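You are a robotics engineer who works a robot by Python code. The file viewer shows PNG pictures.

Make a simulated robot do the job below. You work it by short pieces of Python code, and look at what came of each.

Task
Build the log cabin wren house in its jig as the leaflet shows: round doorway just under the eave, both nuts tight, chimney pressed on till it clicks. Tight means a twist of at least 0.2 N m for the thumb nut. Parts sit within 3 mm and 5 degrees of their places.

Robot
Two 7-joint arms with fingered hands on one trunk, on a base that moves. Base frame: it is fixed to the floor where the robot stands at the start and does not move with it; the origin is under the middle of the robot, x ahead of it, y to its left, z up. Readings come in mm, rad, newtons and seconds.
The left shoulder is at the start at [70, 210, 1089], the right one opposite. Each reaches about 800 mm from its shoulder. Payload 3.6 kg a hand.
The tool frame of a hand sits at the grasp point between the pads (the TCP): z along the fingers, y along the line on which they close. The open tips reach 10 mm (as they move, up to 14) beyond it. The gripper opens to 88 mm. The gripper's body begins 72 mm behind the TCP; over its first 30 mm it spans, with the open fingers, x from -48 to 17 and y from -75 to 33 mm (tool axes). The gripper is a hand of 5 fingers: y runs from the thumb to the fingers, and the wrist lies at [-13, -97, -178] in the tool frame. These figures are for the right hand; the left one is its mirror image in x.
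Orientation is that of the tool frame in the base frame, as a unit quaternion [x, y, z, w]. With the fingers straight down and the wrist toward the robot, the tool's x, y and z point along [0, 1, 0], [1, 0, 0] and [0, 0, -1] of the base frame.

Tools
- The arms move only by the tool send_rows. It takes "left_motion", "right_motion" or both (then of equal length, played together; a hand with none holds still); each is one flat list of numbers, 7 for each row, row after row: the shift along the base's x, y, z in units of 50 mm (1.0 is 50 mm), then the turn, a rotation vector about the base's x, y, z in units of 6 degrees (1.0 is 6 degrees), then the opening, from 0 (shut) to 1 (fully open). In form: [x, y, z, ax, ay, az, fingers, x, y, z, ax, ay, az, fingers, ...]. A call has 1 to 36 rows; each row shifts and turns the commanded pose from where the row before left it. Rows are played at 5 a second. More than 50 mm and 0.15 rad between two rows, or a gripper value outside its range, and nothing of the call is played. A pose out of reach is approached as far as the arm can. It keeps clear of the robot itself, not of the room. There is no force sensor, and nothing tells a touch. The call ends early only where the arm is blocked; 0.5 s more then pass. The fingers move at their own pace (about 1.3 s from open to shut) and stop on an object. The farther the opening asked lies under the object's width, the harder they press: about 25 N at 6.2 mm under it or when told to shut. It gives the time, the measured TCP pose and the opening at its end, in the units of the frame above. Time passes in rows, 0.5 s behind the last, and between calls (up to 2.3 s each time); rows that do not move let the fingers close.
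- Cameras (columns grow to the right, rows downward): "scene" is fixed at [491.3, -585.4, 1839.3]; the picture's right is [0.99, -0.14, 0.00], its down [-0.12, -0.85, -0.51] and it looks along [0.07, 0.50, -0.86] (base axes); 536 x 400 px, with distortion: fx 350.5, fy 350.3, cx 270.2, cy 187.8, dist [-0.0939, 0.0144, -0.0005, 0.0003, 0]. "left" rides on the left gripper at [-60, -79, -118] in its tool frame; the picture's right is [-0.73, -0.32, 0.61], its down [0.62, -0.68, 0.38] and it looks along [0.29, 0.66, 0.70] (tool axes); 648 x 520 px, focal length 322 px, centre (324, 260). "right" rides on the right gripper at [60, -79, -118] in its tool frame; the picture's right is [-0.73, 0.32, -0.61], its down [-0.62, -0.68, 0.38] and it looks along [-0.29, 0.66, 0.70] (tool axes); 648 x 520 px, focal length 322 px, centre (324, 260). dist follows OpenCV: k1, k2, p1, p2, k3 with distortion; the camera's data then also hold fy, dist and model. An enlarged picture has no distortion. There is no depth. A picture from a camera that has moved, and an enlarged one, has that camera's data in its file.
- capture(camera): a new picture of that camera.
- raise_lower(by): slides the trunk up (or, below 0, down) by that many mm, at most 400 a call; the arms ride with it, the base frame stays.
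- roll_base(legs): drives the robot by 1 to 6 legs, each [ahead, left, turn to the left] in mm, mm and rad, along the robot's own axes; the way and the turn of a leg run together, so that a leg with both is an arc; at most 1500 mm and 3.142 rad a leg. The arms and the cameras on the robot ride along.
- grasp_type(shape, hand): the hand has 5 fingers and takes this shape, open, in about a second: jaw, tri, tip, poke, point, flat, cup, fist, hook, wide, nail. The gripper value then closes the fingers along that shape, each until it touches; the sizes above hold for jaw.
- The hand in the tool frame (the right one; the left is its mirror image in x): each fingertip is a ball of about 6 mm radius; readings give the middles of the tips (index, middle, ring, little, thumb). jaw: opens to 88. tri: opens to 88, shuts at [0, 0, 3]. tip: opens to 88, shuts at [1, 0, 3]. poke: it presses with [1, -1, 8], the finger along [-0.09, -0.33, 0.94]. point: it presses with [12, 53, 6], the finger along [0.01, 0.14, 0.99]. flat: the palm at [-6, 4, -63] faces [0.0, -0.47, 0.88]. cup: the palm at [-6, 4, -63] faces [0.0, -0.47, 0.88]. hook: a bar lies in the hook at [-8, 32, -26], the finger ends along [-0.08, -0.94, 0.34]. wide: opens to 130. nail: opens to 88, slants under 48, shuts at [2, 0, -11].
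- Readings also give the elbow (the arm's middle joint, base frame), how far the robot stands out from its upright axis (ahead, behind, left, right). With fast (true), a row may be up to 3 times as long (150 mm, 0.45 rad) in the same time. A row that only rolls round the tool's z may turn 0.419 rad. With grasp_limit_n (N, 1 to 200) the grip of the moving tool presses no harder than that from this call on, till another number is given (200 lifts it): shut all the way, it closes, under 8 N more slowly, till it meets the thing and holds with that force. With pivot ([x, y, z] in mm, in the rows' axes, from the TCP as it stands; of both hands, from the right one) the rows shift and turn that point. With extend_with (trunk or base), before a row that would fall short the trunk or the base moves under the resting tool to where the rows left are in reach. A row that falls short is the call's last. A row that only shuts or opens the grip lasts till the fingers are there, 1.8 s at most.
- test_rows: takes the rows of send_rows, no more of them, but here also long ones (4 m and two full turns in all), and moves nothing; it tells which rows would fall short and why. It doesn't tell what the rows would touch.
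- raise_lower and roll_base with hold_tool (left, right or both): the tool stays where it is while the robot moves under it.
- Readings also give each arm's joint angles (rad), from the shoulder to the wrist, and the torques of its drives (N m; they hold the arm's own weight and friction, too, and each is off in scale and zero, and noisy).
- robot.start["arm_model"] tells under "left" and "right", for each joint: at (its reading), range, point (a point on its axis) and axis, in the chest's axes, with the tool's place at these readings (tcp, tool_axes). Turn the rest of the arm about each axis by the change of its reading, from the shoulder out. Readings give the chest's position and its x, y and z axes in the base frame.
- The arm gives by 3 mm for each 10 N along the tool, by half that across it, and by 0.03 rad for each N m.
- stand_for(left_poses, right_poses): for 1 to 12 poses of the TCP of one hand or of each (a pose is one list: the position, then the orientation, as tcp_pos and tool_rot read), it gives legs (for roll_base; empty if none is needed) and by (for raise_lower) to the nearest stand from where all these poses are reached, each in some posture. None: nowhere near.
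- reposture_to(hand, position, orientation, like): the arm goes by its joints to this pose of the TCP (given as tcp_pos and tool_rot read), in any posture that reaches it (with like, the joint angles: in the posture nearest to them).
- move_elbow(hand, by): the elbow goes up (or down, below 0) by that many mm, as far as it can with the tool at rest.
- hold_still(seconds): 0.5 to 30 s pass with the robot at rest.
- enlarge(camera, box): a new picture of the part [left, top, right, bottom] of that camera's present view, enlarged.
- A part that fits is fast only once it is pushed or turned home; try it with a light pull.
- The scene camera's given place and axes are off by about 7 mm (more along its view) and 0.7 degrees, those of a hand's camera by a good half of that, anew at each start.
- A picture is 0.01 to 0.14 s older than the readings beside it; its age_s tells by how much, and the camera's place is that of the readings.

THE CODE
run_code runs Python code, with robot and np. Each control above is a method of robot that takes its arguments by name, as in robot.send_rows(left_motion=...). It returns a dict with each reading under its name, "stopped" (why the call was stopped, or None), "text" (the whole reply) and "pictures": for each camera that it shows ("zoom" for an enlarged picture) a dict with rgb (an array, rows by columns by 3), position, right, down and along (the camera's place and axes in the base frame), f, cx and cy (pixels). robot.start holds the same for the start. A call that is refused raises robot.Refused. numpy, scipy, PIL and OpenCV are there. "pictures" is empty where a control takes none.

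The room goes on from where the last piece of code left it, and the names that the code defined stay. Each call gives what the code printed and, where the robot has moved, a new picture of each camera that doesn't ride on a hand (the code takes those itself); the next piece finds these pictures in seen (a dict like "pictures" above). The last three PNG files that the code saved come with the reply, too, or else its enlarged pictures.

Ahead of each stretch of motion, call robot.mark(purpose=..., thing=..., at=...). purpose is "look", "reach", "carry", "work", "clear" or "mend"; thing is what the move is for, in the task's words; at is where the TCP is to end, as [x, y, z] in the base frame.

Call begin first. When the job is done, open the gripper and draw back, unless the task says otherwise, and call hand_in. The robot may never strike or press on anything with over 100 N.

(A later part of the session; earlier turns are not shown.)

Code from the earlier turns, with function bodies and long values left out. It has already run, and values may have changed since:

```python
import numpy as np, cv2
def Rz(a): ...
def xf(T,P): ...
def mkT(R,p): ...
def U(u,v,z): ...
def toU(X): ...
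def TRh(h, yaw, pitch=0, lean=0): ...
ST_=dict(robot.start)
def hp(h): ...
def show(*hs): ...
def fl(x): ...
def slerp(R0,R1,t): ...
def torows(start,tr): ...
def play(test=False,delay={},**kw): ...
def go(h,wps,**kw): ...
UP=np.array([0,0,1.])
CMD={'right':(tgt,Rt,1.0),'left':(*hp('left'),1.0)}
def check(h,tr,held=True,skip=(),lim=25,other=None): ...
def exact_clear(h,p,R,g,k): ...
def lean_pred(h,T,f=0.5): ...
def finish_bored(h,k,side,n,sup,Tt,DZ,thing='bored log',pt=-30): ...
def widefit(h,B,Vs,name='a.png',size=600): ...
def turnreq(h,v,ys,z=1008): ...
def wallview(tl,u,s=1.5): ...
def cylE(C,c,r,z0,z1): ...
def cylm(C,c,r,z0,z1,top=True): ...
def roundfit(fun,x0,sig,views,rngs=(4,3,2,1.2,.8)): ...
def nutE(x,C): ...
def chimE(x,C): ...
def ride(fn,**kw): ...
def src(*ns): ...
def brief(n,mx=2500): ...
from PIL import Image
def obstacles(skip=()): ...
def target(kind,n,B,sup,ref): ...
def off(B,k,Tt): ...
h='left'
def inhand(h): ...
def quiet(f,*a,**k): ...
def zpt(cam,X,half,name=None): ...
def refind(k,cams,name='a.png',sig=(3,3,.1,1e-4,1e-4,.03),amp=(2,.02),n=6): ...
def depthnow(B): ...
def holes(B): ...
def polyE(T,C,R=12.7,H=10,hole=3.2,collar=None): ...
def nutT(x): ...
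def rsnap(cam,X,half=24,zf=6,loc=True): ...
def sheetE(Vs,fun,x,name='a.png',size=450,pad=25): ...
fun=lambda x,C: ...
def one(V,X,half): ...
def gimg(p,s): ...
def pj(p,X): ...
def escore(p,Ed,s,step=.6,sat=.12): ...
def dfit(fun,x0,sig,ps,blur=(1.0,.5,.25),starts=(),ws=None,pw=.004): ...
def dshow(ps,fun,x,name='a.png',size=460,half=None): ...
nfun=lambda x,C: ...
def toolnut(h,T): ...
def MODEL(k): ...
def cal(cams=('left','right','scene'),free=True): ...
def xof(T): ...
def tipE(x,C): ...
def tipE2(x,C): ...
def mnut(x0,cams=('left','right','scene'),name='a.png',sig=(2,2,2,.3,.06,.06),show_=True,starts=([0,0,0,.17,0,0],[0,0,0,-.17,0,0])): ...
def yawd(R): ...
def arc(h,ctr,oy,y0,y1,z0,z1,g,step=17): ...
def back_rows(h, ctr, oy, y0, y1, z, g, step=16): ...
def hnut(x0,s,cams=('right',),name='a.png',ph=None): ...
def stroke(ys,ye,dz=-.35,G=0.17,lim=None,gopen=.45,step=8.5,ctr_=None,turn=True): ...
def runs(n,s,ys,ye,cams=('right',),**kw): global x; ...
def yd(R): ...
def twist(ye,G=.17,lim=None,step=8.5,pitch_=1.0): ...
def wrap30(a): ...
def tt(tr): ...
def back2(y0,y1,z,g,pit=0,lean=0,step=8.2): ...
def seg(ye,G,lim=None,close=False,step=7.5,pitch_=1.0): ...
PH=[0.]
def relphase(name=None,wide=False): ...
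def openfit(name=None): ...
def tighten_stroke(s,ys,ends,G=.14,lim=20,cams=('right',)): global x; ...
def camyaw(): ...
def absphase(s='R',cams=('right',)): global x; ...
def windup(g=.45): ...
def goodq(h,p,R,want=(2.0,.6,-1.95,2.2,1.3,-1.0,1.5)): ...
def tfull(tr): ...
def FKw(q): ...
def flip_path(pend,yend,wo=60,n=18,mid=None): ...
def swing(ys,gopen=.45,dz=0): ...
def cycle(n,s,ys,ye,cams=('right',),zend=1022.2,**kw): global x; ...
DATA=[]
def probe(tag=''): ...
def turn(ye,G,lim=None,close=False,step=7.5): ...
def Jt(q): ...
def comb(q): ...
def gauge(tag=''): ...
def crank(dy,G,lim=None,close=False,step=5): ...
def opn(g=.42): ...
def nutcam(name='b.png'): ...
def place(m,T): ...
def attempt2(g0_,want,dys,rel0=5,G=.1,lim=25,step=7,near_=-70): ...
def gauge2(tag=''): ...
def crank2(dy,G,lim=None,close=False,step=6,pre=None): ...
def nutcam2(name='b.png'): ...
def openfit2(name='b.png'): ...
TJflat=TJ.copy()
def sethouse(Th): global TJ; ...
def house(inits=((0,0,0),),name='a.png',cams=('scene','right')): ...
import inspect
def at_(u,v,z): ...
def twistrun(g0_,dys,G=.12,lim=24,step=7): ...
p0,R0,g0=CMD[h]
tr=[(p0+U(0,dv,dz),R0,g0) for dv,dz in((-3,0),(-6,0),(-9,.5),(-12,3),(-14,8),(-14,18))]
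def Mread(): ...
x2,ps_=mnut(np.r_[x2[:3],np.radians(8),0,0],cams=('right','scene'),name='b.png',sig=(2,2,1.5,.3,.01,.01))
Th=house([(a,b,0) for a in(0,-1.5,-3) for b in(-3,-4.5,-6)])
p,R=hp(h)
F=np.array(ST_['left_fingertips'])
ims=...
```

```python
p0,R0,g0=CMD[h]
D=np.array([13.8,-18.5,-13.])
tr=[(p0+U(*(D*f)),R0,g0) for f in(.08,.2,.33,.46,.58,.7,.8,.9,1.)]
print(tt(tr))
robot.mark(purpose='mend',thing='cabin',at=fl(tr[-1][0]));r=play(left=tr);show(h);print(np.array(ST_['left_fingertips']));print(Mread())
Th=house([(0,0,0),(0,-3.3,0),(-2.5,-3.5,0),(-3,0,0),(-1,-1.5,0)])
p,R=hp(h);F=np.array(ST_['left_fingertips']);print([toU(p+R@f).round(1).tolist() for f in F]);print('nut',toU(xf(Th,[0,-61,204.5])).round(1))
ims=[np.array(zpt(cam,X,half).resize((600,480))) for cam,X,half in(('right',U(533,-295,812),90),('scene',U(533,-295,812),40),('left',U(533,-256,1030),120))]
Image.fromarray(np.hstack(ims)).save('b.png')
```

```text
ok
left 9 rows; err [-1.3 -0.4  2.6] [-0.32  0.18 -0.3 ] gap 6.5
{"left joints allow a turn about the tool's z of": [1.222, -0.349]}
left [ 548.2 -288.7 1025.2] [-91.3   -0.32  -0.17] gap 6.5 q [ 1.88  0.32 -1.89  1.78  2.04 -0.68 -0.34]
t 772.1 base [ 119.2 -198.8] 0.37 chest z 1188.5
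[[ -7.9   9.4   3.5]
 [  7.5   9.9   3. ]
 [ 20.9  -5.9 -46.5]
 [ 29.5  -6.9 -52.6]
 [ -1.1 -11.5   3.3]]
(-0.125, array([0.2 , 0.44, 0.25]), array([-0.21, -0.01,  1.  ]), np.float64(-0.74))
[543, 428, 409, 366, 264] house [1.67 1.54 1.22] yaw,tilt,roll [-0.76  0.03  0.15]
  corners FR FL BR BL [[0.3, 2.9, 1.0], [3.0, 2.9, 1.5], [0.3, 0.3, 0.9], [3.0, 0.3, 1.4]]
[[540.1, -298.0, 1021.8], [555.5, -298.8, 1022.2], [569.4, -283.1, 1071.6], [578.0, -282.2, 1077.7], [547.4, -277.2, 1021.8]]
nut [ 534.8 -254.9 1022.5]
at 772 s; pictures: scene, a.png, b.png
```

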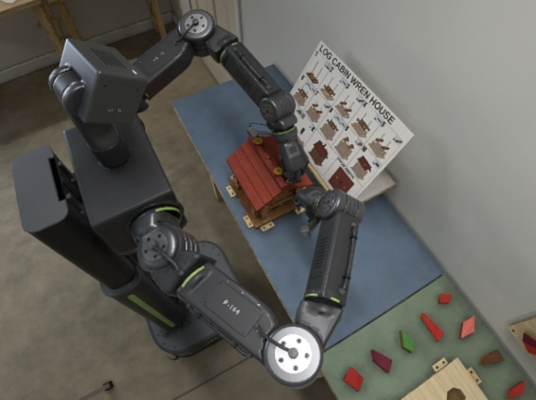

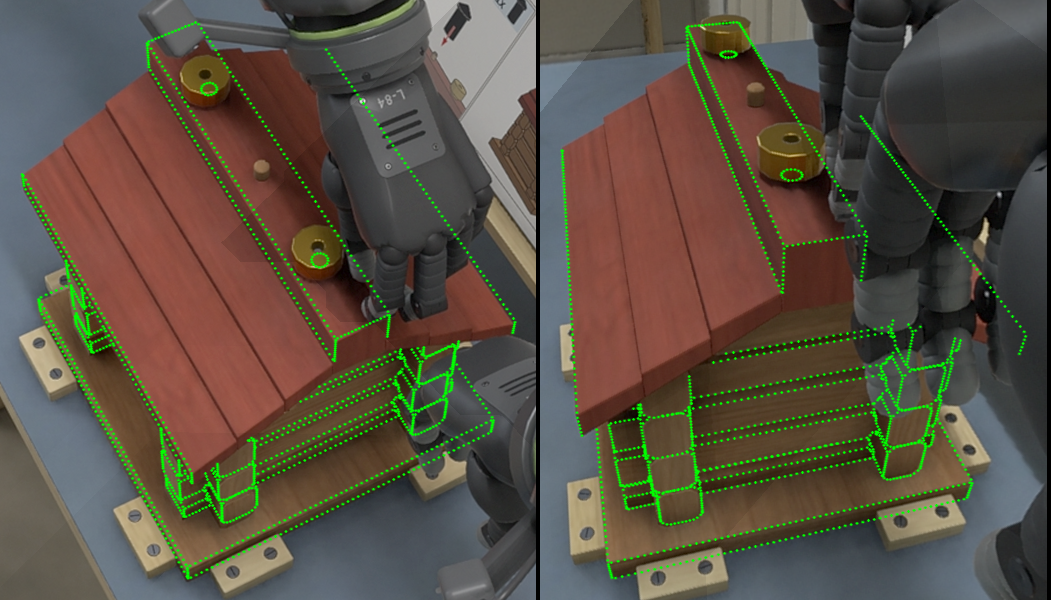

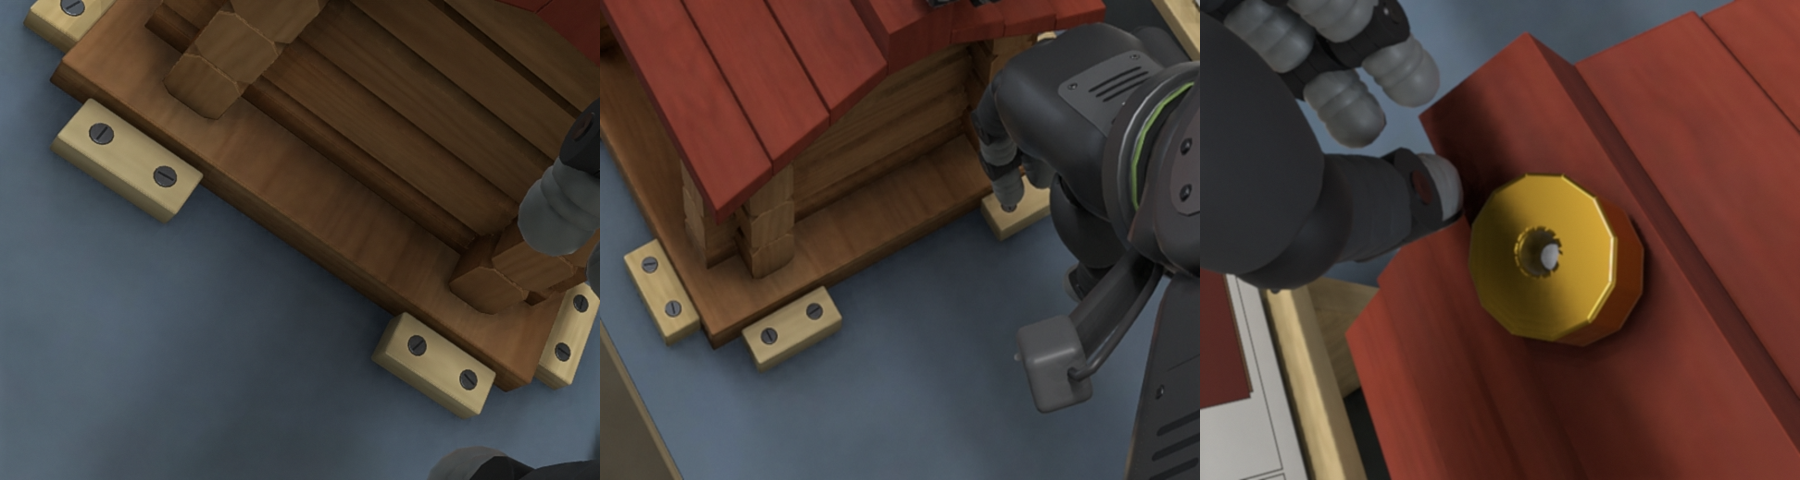

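```python
Tn=TJflat@mkT(Rz(np.radians(-.8)),[.8,-.4,0]);sethouse(Tn)
x2,ps_=mnut(np.r_[533.1,-256.5,1021.7,np.radians(8),0,0],cams=('left','right','scene'),name='a.png',sig=(2,2,1.5,.3,.01,.01))
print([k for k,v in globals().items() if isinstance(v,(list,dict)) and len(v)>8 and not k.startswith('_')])
print({k:v for k,v in ST_.items() if k.startswith('left')})
```

```text
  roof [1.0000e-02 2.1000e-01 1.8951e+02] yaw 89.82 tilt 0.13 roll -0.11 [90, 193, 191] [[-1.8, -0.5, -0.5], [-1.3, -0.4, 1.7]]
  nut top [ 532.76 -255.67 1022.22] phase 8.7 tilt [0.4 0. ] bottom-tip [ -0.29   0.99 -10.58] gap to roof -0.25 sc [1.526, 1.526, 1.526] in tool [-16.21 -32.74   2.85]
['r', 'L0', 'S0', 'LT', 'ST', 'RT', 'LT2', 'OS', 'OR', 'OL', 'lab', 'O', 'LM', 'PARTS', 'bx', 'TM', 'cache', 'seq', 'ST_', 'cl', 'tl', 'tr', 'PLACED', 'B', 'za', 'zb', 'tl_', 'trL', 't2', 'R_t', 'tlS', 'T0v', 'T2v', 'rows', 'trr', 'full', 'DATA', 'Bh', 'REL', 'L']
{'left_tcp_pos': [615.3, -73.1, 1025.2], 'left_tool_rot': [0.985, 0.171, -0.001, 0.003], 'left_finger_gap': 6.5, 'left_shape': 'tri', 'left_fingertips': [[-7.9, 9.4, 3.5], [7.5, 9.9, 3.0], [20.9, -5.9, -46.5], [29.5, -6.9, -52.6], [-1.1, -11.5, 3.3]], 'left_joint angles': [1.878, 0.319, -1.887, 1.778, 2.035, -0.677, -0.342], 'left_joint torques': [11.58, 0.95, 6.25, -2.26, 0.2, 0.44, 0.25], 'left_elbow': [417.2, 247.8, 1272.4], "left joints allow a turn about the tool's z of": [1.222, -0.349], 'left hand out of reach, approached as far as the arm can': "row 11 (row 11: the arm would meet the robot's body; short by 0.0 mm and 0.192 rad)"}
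at 772 s; pictures: a.png
```

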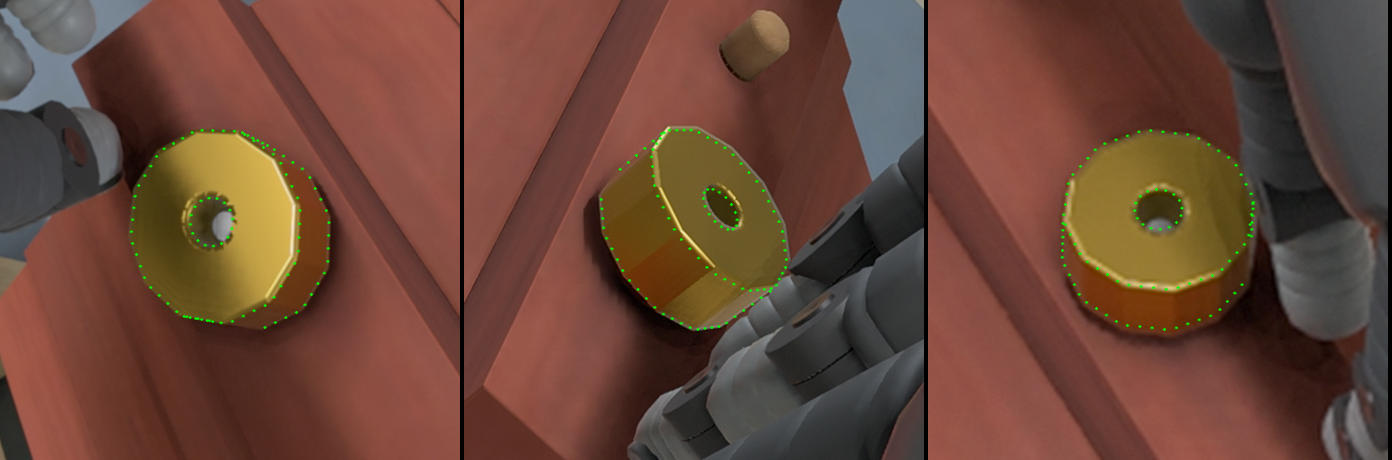

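```python
for k in ('DATA','L','seq'):
    v=globals()[k];print(k,type(v),len(v));print(str(v)[:2500])
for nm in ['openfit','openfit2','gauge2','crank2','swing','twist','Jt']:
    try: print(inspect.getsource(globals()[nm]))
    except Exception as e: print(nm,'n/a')
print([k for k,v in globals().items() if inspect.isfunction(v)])
Image.fromarray(ps_[0]['rgb']).save('a.png')
```

```text
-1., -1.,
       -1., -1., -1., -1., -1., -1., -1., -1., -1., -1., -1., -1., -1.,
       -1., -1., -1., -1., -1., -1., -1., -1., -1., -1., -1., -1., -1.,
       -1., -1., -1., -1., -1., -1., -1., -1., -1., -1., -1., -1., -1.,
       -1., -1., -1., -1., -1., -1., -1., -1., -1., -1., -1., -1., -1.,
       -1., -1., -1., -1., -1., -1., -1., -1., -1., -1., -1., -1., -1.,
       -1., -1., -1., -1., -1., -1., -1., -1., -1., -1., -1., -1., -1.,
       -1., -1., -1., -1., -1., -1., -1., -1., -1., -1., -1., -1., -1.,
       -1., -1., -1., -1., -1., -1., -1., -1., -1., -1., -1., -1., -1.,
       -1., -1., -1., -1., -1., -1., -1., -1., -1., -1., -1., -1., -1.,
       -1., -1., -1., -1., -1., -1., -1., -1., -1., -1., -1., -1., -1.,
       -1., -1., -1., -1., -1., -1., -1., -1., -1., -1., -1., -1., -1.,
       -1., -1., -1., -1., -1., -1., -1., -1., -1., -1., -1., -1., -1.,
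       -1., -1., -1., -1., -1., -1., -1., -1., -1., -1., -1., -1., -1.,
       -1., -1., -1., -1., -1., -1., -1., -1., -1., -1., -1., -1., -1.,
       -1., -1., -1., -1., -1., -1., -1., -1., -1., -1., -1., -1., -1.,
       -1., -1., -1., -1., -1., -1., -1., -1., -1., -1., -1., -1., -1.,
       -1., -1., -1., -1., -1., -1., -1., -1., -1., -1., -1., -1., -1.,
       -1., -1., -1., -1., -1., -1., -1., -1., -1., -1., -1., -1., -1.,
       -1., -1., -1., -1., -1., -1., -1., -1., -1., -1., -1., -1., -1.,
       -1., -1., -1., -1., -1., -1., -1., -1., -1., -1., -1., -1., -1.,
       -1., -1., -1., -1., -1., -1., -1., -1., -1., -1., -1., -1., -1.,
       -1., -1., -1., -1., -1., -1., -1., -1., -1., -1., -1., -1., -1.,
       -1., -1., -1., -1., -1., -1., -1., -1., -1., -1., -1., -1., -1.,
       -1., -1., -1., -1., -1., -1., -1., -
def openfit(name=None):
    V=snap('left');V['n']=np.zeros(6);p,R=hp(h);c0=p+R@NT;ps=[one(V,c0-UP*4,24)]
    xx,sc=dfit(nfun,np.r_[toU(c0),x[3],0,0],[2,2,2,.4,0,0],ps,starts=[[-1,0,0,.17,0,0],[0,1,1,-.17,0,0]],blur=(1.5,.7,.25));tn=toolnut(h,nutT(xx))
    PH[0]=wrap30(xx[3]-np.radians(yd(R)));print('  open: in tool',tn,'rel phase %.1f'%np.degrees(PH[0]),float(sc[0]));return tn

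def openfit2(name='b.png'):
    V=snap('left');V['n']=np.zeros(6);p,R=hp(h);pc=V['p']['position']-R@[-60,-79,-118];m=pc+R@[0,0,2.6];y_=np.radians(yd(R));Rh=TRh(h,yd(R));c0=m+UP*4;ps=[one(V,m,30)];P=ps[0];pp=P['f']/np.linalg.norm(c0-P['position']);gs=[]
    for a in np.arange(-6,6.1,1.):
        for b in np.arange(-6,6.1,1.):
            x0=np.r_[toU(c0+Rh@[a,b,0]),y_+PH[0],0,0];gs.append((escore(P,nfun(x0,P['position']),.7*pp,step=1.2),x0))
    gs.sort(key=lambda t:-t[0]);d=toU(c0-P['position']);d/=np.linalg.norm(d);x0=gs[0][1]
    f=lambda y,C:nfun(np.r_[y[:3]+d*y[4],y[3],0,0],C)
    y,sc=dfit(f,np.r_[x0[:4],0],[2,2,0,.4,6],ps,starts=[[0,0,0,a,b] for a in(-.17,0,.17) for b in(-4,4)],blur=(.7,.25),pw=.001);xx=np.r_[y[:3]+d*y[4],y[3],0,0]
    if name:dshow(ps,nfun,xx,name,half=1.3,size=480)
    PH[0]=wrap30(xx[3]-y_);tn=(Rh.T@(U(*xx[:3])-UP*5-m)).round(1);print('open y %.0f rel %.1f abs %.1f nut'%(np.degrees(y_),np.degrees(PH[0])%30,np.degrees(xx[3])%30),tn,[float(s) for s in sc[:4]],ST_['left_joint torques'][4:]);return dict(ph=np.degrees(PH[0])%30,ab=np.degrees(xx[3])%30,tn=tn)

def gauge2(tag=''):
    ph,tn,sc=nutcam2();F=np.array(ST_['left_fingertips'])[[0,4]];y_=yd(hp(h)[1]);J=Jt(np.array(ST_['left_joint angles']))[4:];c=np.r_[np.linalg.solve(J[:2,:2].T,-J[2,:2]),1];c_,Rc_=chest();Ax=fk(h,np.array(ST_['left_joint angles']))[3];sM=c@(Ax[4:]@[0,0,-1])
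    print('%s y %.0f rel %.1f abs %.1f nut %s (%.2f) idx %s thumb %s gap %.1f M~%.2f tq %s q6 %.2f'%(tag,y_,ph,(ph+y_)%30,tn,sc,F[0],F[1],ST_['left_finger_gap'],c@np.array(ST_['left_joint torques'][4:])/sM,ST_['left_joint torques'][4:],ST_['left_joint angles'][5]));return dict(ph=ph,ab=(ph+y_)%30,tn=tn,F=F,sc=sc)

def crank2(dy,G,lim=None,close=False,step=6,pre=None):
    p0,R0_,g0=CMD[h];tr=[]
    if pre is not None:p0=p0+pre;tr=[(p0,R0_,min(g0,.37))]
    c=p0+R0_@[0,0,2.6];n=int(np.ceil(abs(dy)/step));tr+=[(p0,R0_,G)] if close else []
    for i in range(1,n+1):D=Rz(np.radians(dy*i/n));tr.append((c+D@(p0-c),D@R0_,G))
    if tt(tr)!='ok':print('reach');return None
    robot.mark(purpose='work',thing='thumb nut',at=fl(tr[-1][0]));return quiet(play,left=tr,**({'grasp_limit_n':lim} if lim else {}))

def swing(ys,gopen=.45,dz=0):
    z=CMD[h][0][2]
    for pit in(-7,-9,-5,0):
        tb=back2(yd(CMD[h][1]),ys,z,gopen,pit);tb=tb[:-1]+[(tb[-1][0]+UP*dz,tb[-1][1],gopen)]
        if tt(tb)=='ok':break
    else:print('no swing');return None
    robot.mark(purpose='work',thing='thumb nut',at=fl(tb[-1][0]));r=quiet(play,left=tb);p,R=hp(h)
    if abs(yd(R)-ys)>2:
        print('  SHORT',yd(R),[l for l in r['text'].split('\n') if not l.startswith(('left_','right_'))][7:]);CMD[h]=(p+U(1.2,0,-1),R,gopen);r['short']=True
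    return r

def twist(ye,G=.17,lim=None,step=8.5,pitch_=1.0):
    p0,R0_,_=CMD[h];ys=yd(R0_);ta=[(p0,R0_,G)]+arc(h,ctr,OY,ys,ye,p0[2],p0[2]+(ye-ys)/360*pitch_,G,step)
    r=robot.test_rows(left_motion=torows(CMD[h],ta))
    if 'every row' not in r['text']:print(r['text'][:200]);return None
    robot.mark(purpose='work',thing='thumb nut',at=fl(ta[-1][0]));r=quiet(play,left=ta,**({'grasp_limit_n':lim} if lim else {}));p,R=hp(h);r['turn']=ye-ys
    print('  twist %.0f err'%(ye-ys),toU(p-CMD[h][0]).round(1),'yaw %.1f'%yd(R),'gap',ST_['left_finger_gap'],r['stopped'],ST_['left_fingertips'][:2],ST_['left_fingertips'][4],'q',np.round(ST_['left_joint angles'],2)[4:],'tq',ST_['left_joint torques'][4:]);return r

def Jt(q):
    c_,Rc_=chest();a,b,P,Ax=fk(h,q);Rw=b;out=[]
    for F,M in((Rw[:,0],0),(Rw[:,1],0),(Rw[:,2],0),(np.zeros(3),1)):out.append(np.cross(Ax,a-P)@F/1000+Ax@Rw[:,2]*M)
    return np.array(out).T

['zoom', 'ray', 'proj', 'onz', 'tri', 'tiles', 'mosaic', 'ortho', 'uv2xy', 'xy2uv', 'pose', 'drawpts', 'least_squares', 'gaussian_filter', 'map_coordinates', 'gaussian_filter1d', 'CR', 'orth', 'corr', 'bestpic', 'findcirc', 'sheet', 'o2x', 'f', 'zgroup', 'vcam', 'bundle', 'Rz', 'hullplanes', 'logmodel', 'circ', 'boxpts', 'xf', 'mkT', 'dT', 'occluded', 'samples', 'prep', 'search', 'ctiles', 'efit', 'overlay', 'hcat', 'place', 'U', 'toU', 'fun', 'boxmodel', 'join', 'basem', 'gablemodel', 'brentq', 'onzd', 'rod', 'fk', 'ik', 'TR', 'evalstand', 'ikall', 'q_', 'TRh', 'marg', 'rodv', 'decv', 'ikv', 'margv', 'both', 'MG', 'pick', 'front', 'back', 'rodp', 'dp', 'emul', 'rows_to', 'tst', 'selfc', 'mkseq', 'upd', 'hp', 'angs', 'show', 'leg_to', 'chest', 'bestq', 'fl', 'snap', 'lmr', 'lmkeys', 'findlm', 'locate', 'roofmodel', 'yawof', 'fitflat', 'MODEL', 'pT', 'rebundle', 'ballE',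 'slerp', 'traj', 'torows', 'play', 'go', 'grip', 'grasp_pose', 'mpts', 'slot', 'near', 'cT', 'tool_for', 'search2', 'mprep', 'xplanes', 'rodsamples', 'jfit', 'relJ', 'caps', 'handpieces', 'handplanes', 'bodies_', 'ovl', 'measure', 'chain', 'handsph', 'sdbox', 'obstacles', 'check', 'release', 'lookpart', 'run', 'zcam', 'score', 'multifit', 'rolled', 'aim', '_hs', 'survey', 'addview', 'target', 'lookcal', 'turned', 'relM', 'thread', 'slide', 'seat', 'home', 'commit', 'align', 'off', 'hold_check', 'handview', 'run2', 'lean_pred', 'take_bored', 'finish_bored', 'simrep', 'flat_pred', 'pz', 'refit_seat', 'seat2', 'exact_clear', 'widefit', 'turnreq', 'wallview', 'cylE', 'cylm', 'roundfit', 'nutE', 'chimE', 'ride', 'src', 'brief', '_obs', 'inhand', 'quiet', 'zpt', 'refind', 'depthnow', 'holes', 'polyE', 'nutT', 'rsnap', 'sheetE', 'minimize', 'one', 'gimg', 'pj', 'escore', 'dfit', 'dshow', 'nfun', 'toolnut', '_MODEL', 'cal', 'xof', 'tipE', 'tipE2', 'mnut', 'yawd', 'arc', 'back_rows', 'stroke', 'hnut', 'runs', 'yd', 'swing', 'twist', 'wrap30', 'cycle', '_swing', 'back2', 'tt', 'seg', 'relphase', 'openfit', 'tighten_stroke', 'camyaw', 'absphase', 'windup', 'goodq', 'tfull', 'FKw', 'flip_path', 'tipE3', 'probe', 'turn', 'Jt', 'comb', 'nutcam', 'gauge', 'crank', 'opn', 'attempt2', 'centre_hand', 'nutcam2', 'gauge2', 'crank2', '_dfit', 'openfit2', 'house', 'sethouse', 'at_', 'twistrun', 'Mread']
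at 772 s; pictures: a.png
```

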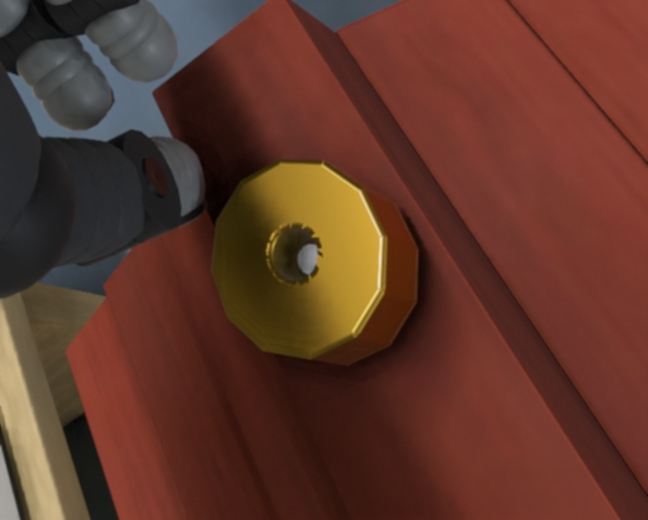

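```python
print(type(DATA),len(DATA))
for d in DATA: print(str(d)[:300])
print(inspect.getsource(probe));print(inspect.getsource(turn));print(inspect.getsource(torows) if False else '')
Image.fromarray(ps_[1]['rgb']).save('a.png')
```

```text
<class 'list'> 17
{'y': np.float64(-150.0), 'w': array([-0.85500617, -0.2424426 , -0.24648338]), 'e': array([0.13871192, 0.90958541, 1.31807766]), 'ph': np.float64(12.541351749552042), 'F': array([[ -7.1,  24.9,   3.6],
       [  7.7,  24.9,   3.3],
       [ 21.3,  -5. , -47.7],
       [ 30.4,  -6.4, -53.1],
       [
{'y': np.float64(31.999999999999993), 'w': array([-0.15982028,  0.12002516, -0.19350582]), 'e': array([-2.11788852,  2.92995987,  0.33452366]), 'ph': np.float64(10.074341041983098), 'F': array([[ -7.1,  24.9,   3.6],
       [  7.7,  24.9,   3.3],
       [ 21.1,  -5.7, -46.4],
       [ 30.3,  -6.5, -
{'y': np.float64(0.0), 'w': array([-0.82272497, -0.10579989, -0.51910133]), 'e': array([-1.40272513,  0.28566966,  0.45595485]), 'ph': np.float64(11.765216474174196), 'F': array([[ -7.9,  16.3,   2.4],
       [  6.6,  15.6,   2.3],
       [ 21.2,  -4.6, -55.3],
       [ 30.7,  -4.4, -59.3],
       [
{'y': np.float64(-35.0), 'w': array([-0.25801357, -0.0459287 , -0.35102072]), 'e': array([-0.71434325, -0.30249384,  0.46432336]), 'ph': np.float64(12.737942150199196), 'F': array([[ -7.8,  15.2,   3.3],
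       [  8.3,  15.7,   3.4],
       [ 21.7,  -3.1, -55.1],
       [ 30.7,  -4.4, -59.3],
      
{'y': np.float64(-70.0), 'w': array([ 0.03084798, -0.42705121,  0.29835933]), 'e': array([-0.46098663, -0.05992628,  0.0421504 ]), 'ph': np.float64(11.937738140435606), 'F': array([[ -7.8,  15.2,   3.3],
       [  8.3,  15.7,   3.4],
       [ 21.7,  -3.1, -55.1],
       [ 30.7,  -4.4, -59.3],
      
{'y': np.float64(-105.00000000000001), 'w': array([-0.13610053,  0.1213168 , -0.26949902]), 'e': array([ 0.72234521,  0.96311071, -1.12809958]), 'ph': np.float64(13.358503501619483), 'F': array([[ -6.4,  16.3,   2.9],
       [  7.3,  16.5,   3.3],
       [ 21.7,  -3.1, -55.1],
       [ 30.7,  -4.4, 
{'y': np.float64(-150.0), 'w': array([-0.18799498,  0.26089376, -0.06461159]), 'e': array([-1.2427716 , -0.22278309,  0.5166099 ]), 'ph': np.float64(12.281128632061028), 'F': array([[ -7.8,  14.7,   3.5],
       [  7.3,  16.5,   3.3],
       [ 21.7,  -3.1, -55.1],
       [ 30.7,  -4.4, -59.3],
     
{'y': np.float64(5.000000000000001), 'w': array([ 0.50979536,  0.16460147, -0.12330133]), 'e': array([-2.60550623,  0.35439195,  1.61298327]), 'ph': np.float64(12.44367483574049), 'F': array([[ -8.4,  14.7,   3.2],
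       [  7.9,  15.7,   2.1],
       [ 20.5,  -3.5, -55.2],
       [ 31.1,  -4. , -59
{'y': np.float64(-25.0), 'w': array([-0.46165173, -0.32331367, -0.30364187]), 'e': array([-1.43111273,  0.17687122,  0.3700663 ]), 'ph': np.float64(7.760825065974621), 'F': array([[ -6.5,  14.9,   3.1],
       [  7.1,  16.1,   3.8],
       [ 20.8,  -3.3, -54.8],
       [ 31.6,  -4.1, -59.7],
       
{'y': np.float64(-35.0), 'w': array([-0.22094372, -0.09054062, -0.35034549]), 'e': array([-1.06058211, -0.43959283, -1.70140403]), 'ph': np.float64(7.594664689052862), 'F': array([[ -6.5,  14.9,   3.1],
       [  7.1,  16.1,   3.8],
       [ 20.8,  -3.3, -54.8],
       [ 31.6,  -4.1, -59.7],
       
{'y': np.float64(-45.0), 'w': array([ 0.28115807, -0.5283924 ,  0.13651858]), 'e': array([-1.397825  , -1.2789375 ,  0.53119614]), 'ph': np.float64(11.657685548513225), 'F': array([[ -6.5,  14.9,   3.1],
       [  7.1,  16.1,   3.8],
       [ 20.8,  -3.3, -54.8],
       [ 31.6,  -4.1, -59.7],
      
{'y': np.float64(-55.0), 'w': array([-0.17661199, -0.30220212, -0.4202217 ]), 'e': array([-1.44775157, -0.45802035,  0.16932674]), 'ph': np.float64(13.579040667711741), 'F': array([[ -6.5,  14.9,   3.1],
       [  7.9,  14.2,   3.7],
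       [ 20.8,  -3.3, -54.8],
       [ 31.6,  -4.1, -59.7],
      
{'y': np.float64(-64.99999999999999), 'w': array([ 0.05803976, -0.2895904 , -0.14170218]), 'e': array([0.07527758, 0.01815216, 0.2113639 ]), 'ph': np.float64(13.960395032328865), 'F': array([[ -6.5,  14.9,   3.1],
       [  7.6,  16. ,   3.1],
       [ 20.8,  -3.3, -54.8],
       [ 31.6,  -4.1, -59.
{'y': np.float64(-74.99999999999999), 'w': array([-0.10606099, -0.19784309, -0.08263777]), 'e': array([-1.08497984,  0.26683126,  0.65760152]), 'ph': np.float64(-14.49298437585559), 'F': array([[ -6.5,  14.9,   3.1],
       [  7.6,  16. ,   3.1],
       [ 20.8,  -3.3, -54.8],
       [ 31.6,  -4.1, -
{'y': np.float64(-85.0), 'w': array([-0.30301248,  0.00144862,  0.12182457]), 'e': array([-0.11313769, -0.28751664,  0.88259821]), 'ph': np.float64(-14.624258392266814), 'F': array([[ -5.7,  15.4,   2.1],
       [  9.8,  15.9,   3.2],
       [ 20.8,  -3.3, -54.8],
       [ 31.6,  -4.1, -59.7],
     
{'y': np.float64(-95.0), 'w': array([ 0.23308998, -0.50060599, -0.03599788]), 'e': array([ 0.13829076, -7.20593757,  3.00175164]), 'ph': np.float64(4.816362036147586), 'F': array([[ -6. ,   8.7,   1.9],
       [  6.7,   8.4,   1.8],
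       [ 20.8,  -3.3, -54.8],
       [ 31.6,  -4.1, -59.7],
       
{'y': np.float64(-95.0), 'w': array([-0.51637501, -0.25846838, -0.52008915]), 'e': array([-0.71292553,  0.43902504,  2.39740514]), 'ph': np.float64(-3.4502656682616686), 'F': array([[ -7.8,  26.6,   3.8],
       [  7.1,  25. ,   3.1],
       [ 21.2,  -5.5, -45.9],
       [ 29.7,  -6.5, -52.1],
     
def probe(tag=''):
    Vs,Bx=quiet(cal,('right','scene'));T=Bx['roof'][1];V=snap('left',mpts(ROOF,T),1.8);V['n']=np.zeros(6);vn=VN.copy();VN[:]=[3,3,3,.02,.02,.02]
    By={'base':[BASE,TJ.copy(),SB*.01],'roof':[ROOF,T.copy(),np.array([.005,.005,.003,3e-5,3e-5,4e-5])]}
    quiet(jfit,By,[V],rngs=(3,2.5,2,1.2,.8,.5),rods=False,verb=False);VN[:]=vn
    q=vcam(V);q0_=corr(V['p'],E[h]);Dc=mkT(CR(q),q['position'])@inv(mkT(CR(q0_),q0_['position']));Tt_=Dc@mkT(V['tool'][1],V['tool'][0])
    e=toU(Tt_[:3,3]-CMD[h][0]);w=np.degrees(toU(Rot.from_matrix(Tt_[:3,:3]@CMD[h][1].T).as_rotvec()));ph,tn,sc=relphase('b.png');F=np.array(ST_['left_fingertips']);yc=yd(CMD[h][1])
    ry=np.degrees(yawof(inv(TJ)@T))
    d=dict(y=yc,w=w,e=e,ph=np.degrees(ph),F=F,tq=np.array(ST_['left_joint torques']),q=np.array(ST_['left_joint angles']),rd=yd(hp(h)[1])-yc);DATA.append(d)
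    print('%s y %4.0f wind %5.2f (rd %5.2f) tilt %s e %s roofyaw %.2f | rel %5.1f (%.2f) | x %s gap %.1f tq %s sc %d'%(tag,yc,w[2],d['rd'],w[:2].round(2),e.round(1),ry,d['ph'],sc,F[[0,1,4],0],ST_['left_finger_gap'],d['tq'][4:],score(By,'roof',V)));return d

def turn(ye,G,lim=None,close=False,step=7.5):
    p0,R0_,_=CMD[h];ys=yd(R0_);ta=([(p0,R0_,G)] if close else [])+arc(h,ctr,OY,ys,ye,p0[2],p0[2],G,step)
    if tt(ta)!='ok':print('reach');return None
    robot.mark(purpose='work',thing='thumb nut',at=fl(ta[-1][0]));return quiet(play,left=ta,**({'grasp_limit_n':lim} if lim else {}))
at 772 s; pictures: a.png
```

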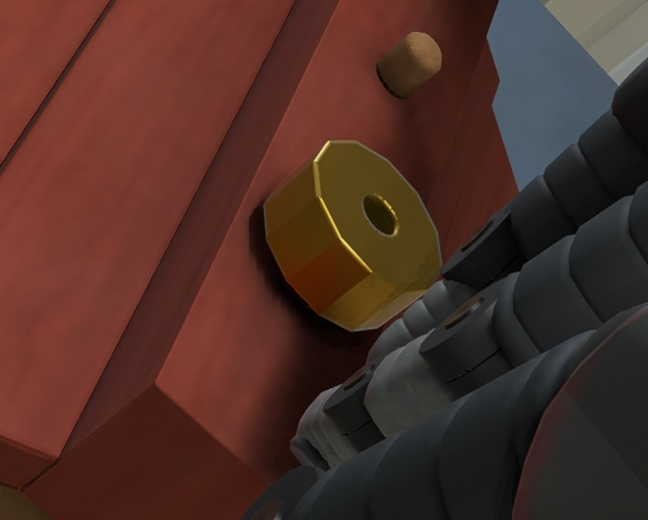

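```python
for d in DATA:
    c,sM,_=comb(d['q']);print('y %5.0f M %.3f ph %5.1f'%(d['y'],c@d['tq'][4:]/sM+.15,d['ph']),'thumb',d['F'][4],'idx',d['F'][0],'q',d['q'][4:].round(2),'tq',d['tq'][4:],'c',c.round(2),round(sM,2))
Image.fromarray(ps_[2]['rgb']).save('a.png')
```

```text
y  -150 M -0.082 ph  12.5 thumb [  0.2 -26.7   2.4] idx [-7.1 24.9  3.6] q [ 2.45 -1.38 -1.69] tq [ 0.59 -0.06  0.24] c [-0.05  0.15  1.  ] -0.88
y    32 M -0.093 ph  10.1 thumb [  0.2 -26.7   2.4] idx [-7.1 24.9  3.6] q [ 1.48 -1.25  2.45] tq [-0.12 -0.37  0.23] c [ 0.17 -0.05  1.  ] -0.93
y     0 M 0.033 ph  11.8 thumb [ -0.9 -15.    1.7] idx [-7.9 16.3  2.4] q [ 1.13 -1.03  2.07] tq [-0.33  0.23  0.19] c [ 0.16 -0.11  1.  ] -0.96
y   -35 M -0.009 ph  12.7 thumb [  0.1 -14.1   2.4] idx [-7.8 15.2  3.3] q [ 1.08 -0.79  1.27] tq [-0.37  0.17  0.18] c [ 0.02 -0.16  1.  ] -0.9
y   -70 M -0.003 ph  11.9 thumb [  0.1 -14.1   2.4] idx [-7.8 15.2  3.3] q [ 1.72 -0.61  0.06] tq [0.1  0.45 0.16] c [-0.21 -0.06  1.  ] -0.73
y  -105 M 0.028 ph  13.4 thumb [  0.1 -14.1   2.4] idx [-6.4 16.3  2.9] q [ 2.21 -0.95 -0.91] tq [0.48 0.34 0.15] c [-0.16  0.07  1.  ] -0.81
y  -150 M 0.000 ph  12.3 thumb [  0.1 -14.1   2.4] idx [-7.8 14.7  3.5] q [ 2.42 -1.41 -1.66] tq [1.06 0.16 0.16] c [-0.05  0.15  1.  ] -0.88
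y     5 M 0.029 ph  12.4 thumb [ -1.  -14.9   2.3] idx [-8.4 14.7  3.2] q [ 1.19 -1.05  2.14] tq [-0.16 -0.23  0.12] c [ 0.17 -0.1   1.  ] -0.96
y   -25 M 0.040 ph   7.8 thumb [  0.4 -14.6   1.5] idx [-6.5 14.9  3.1] q [ 1.02 -0.88  1.54] tq [-0.53 -0.47  0.07] c [ 0.08 -0.16  1.  ] -0.93
y   -35 M 0.055 ph   7.6 thumb [  0.4 -14.6   1.5] idx [-6.5 14.9  3.1] q [ 1.08 -0.78  1.27] tq [-0.49 -0.17  0.07] c [ 0.02 -0.16  1.  ] -0.9
y   -45 M 0.062 ph  11.7 thumb [  0.4 -14.6   1.5] idx [-6.5 14.9  3.1] q [ 1.2  -0.69  0.97] tq [-0.33  0.07  0.07] c [-0.05 -0.15  1.  ] -0.86
y   -55 M 0.078 ph  13.6 thumb [  0.4 -14.6   1.5] idx [-6.5 14.9  3.1] q [ 1.38 -0.61  0.62] tq [-0.44  0.16  0.02] c [-0.13 -0.12  1.  ] -0.79
y   -65 M 0.138 ph  14.0 thumb [  0.4 -14.6   1.5] idx [-6.5 14.9  3.1] q [ 1.61 -0.58  0.24] tq [-0.35  0.37 -0.03] c [-0.2  -0.08  1.  ] -0.74
y   -75 M 0.111 ph -14.5 thumb [  0.9 -15.4   1.8] idx [-6.5 14.9  3.1] q [ 1.82 -0.63 -0.12] tq [-0.33  0.63 -0.02] c [-0.22 -0.04  1.  ] -0.73
y   -85 M 0.191 ph -14.6 thumb [  0.9 -15.4   1.8] idx [-5.7 15.4  2.1] q [ 1.99 -0.73 -0.43] tq [ 0.01  0.39 -0.03] c [-0.2  0.   1. ] -0.75
y   -95 M -0.024 ph   4.8 thumb [10.   4.9 -6.4] idx [-6.   8.7  1.9] q [ 2.12 -0.82 -0.7 ] tq [ 0.47 -1.44  0.28] c [-0.18  0.04  1.  ] -0.78
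y   -95 M -0.126 ph  -3.5 thumb [  0.2 -27.3   3. ] idx [-7.8 26.6  3.8] q [ 2.12 -0.82 -0.7 ] tq [0.33 0.36 0.26] c [-0.18  0.04  1.  ] -0.78
at 772 s; pictures: a.png
```

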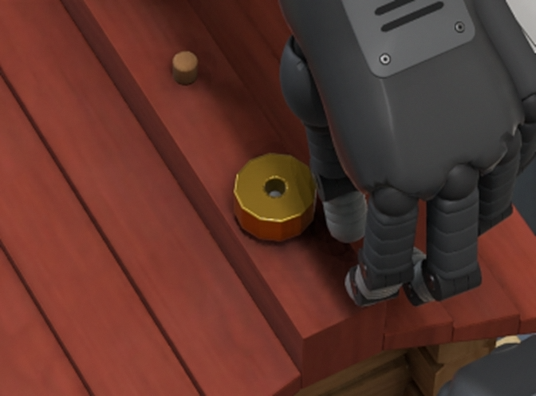

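```python
p0,R0,g0=CMD[h]
nc=U(532.9,-256.2,1021.7);y1=-86.3;R1=TRh(h,y1);want=np.array([-1.3,.3,-3.2])
pg=nc-R1@want+U(1.4,.5,-2.2)
tr=go(h,[(p0+U(1,-2,20),R0,g0,14),(pg+UP*24,R1,.42,16),(pg,R1,.42,10)],rnd=5)
for t in tr:print(toU(t[0]).round(0),round(t[2],2))
print(tt(tr));check(h,tr)
robot.mark(purpose='reach',thing='thumb nut',at=fl(pg));r=play(left=tr);show(h)
PH[0]=np.radians(5);g0_=gauge('open')
```

```text
[ 550. -289. 1029.] 0.1
[ 549. -288. 1042.] 0.12
[ 543. -274. 1042.] 0.25
[ 537. -259. 1041.] 0.38
[ 536. -255. 1032.] 0.42
[ 536. -255. 1023.] 0.42
[ 536. -255. 1016.] 0.42
ok
left clear: hand-roof -1@6[0,-19,3], hand-n2 3@6[7,19,3], hand-rodR 14@3[0,-19,3]
left 7 rows; err [-2.5  0.9  1.7] [-0.21  0.15 -0.21] gap 35.9
{"left joints allow a turn about the tool's z of": [1.396, -0.175]}
left [ 533.  -254.4 1018. ] [-86.51  -0.2   -0.16] gap 35.9 q [ 1.94  0.42 -1.97  1.94  1.94 -0.59 -0.19]
t 774.0 base [ 119.2 -198.9] 0.37 chest z 1193.3
open y -86 M -0.140 rel 4.9 abs 8.4 nut [-2.3 -1.1 -3.5] (0.53) x [-8.2  7.  -0.3] y [ 24.1  23.6 -25.1] z [4.4 3.5 1.8] gap 35.9
at 774 s; pictures: scene, b.png
```

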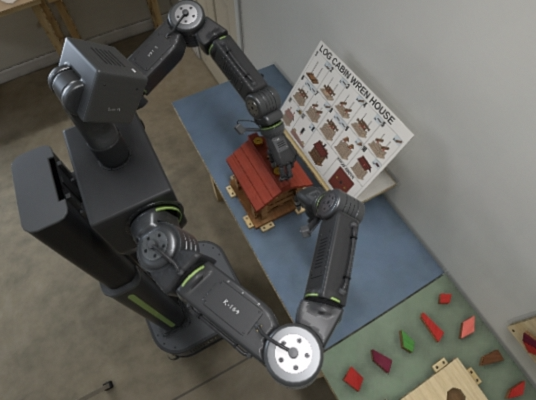

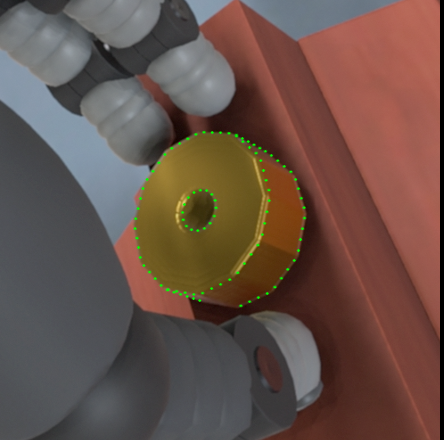

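```python
p0,R0,g0=CMD[h];ctr=p0+R0@g0_['tn'];p1=ctr-R0@np.array([-1.3,0,-3.3])
robot.mark(purpose='work',thing='thumb nut',at=fl(p1));r=play(left=[(p1,R0,.39),(p1,R0,.1)],grasp_limit_n=35);a=gauge('shut');print([l for l in r['text'].split('\n') if not l.startswith(('left_','right_'))])
```

```text
left 2 rows; err [-1.5  0.7  2.7] [-0.21  0.15 -0.21] gap 14.5
{"left joints allow a turn about the tool's z of": [1.396, -0.175]}
shut y -86 M -0.112 rel 6.5 abs 10.0 nut [-0.4  0.1 -4.1] (0.38) x [-11.4  10.5  -0.6] y [ 12.4  14.5 -14.6] z [2.6 2.9 2.6] gap 14.5
['time_s: 775.6', "left joints allow a turn about the tool's z of: [1.396, -0.175]", 'trunk travel left (down, up): [-725.0, 215.0]', 'robot x, y, heading: [182.5, -143.0, 0.373]', 'stands out: [466.0, 267.0, 378.0, 566.0]', 'chest position: [186.1, -141.7, 1191.1]', 'chest axes: [[0.9321, 0.3622, -0.0023], [-0.3622, 0.9321, 0.0008], [0.0024, 0.0001, 1.0]]']
at 776 s; pictures: scene, b.png
```

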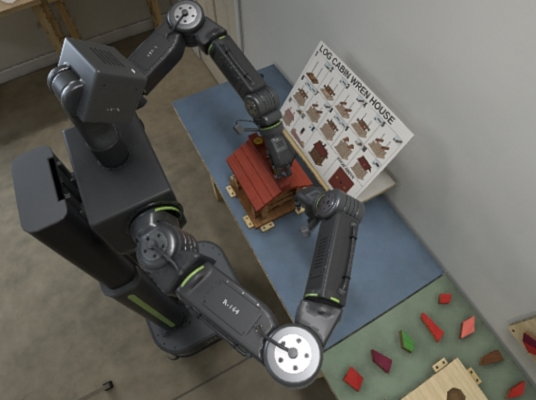

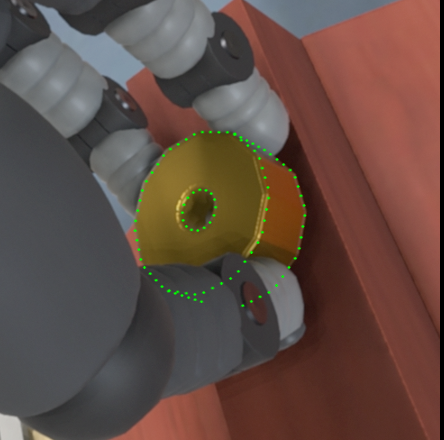

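```python
p0,R0,_=CMD[h];y0=yd(R0)
tr=[(p0,TRh(h,y0-12),.1),(p0,TRh(h,y0-24),.1),(p0,TRh(h,y0-24),.1),(p0,TRh(h,y0-24),.42)]
print(tt(tr))
robot.mark(purpose='work',thing='thumb nut',at=fl(p0));r=play(left=tr);b=gauge('open');print('abs change',round((g0_['ab']-b['ab'])%30,1))
Th=house([(0,0,0)])
```

```text
ok
left 4 rows; err [-1.3  0.2  3. ] [-0.25 -0.03 -0.59] gap 38.1
{"left joints allow a turn about the tool's z of": [0.873, -0.524]}
open y -110 M -0.061 rel 29.6 abs 8.7 nut [-0.2 -0.8 -3.3] (0.52) x [-6.7  7.5 -1.1] y [ 25.1  25.  -25.4] z [2.8 3.4 3.1] gap 38.1
abs change 29.6
[494] house [1.68 1.38 1.34] yaw,tilt,roll [-0.83 -0.03  0.16]
  corners FR FL BR BL [[0.2, 2.9, 1.0], [3.1, 2.9, 1.6], [0.2, -0.0, 1.1], [3.1, -0.0, 1.7]]
at 778 s; pictures: scene, b.png, a.png
```

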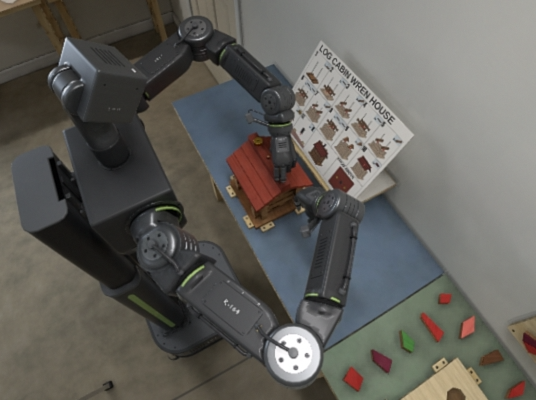

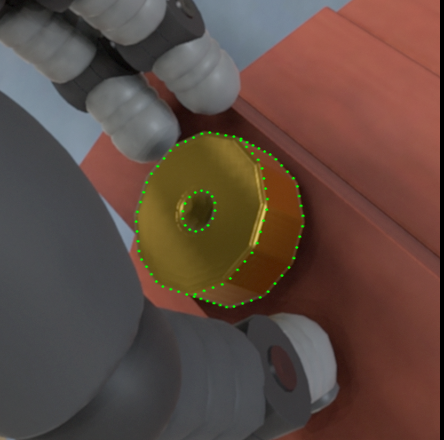

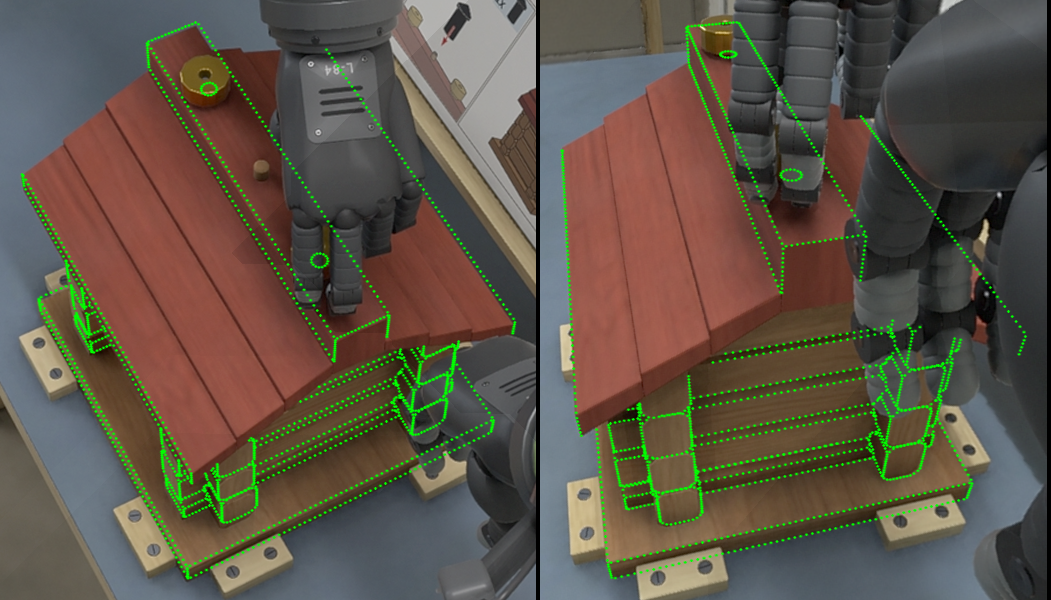

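```python
p0,R0,g0=CMD[h];ctr=p0+R0@b['tn'];y0=yd(R0);o_=np.array([-1.2,0,-3.3]);p1=ctr-R0@o_
tr=[(p1,R0,.39),(p1,R0,.1)]+[(ctr-TRh(h,y0-d)@o_,TRh(h,y0-d),.1) for d in(7,14,21)]
print(tt(tr))
robot.mark(purpose='work',thing='thumb nut',at=fl(tr[-1][0]));r=quiet(play,left=tr,grasp_limit_n=35);m1=Mread();F1=np.array(ST_['left_fingertips'])[[0,1,4]];gp=ST_['left_finger_gap']
print(m1,F1.tolist(),gp)
if F1[2,0]<2.5 and F1[2,1]<-11 and F1[0,1]>8:
    b2=opn();print('abs change',round((b['ab']-b2['ab']+5)%30-5,1))
Th=house([(0,0,0)])
```

```text
ok
(0.153, array([ 1.18, -0.5 ,  0.19]), array([-0.12,  0.11,  1.  ]), np.float64(-0.85)) [[-7.2, 17.0, 2.5], [10.2, 14.0, 1.8], [-6.6, -14.5, 2.0]] 18.6
open y -131 M -0.059 rel 19.9 abs 8.2 nut [-1.  -0.1 -3. ] (0.51) x [-7.6  8.5 -0.7] y [ 24.5  23.8 -24.9] z [3.2 3.  1.9] gap 37.3
abs change 0.6
[446] house [1.67 1.19 1.54] yaw,tilt,roll [-0.84 -0.03  0.17]
  corners FR FL BR BL [[0.2, 2.7, 1.2], [3.1, 2.7, 1.8], [0.2, -0.2, 1.3], [3.1, -0.2, 1.9]]
at 782 s; pictures: scene, b.png, a.png
```

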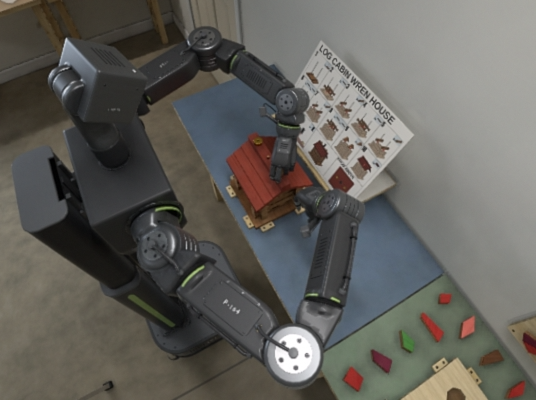

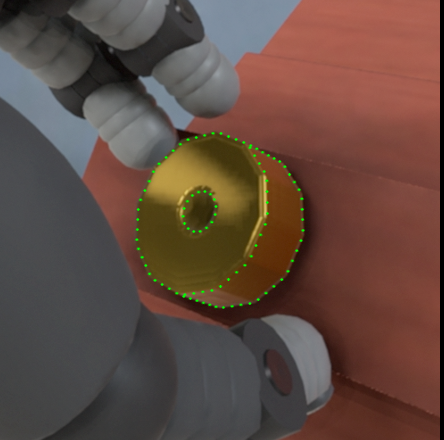

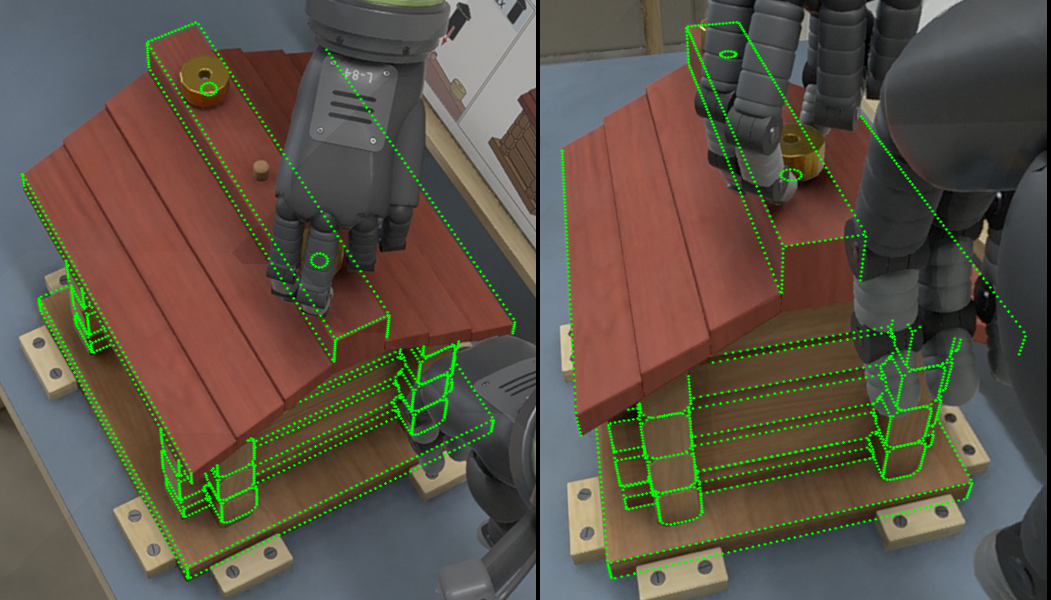

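```python
def att3(b,e,lim,dth=21,rel0=6,near_=-118,z=-3.2,G=.1,y_=0.):
    p0,R0,g0=CMD[h];c=p0+R0@b['tn'];y0=yd(R0);y1=y0+b['ph']-rel0;y1-=30*np.round((y1-near_)/30);o_=np.array([-e,y_,z]);R1=TRh(h,y1);p1=c-R1@o_
    n=max(1,int(np.ceil(abs(y1-y0)/8.2)));tr=[(p0+(p1-p0)*i/n,slerp(R0,R1,i/n),.42 if i<n else .39) for i in range(1,n+1)]+[(p1,R1,G)]
    k=int(np.ceil(dth/7.5));tr+=[(c-TRh(h,y1-dth*i/k)@o_,TRh(h,y1-dth*i/k),G) for i in range(1,k+1)]
    if tt(tr)!='ok':print(tt(tr));return b
    robot.mark(purpose='work',thing='thumb nut',at=fl(tr[-1][0]));quiet(play,left=tr,grasp_limit_n=lim)
    print('y1 %.0f'%y1,Mread()[:2],np.array(ST_['left_fingertips'])[[0,1,4]].tolist(),ST_['left_finger_gap'],toU(hp(h)[0]-CMD[h][0]).round(1))
    b2=opn();print('abs change',round((b['ab']-b2['ab']+5)%30-5,1));return b2
b3=att3(b2,2.8,32)
Th=house([(0,0,0)])
```

```text
y1 -117 (0.171, array([ 1.24, -0.92,  0.22])) [[-8.3, 17.2, 4.1], [9.3, 12.0, 2.3], [-4.0, -13.8, 1.5]] 17.2 [-0.4 -1.1  1.8]
open y -138 M -0.040 rel 26.9 abs 8.1 nut [-3.1  0.4 -3.2] (0.49) x [-7.   7.4 -0.6] y [ 24.4  25.  -25.6] z [4.4 2.7 2.6] gap 37.1
abs change 0.1
[454] house [1.61 1.35 1.3 ] yaw,tilt,roll [-0.82 -0.01  0.15]
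  corners FR FL BR BL [[0.2, 2.8, 1.0], [3.0, 2.8, 1.5], [0.2, -0.0, 1.1], [3.0, -0.0, 1.6]]
at 786 s; pictures: scene, b.png, a.png
```

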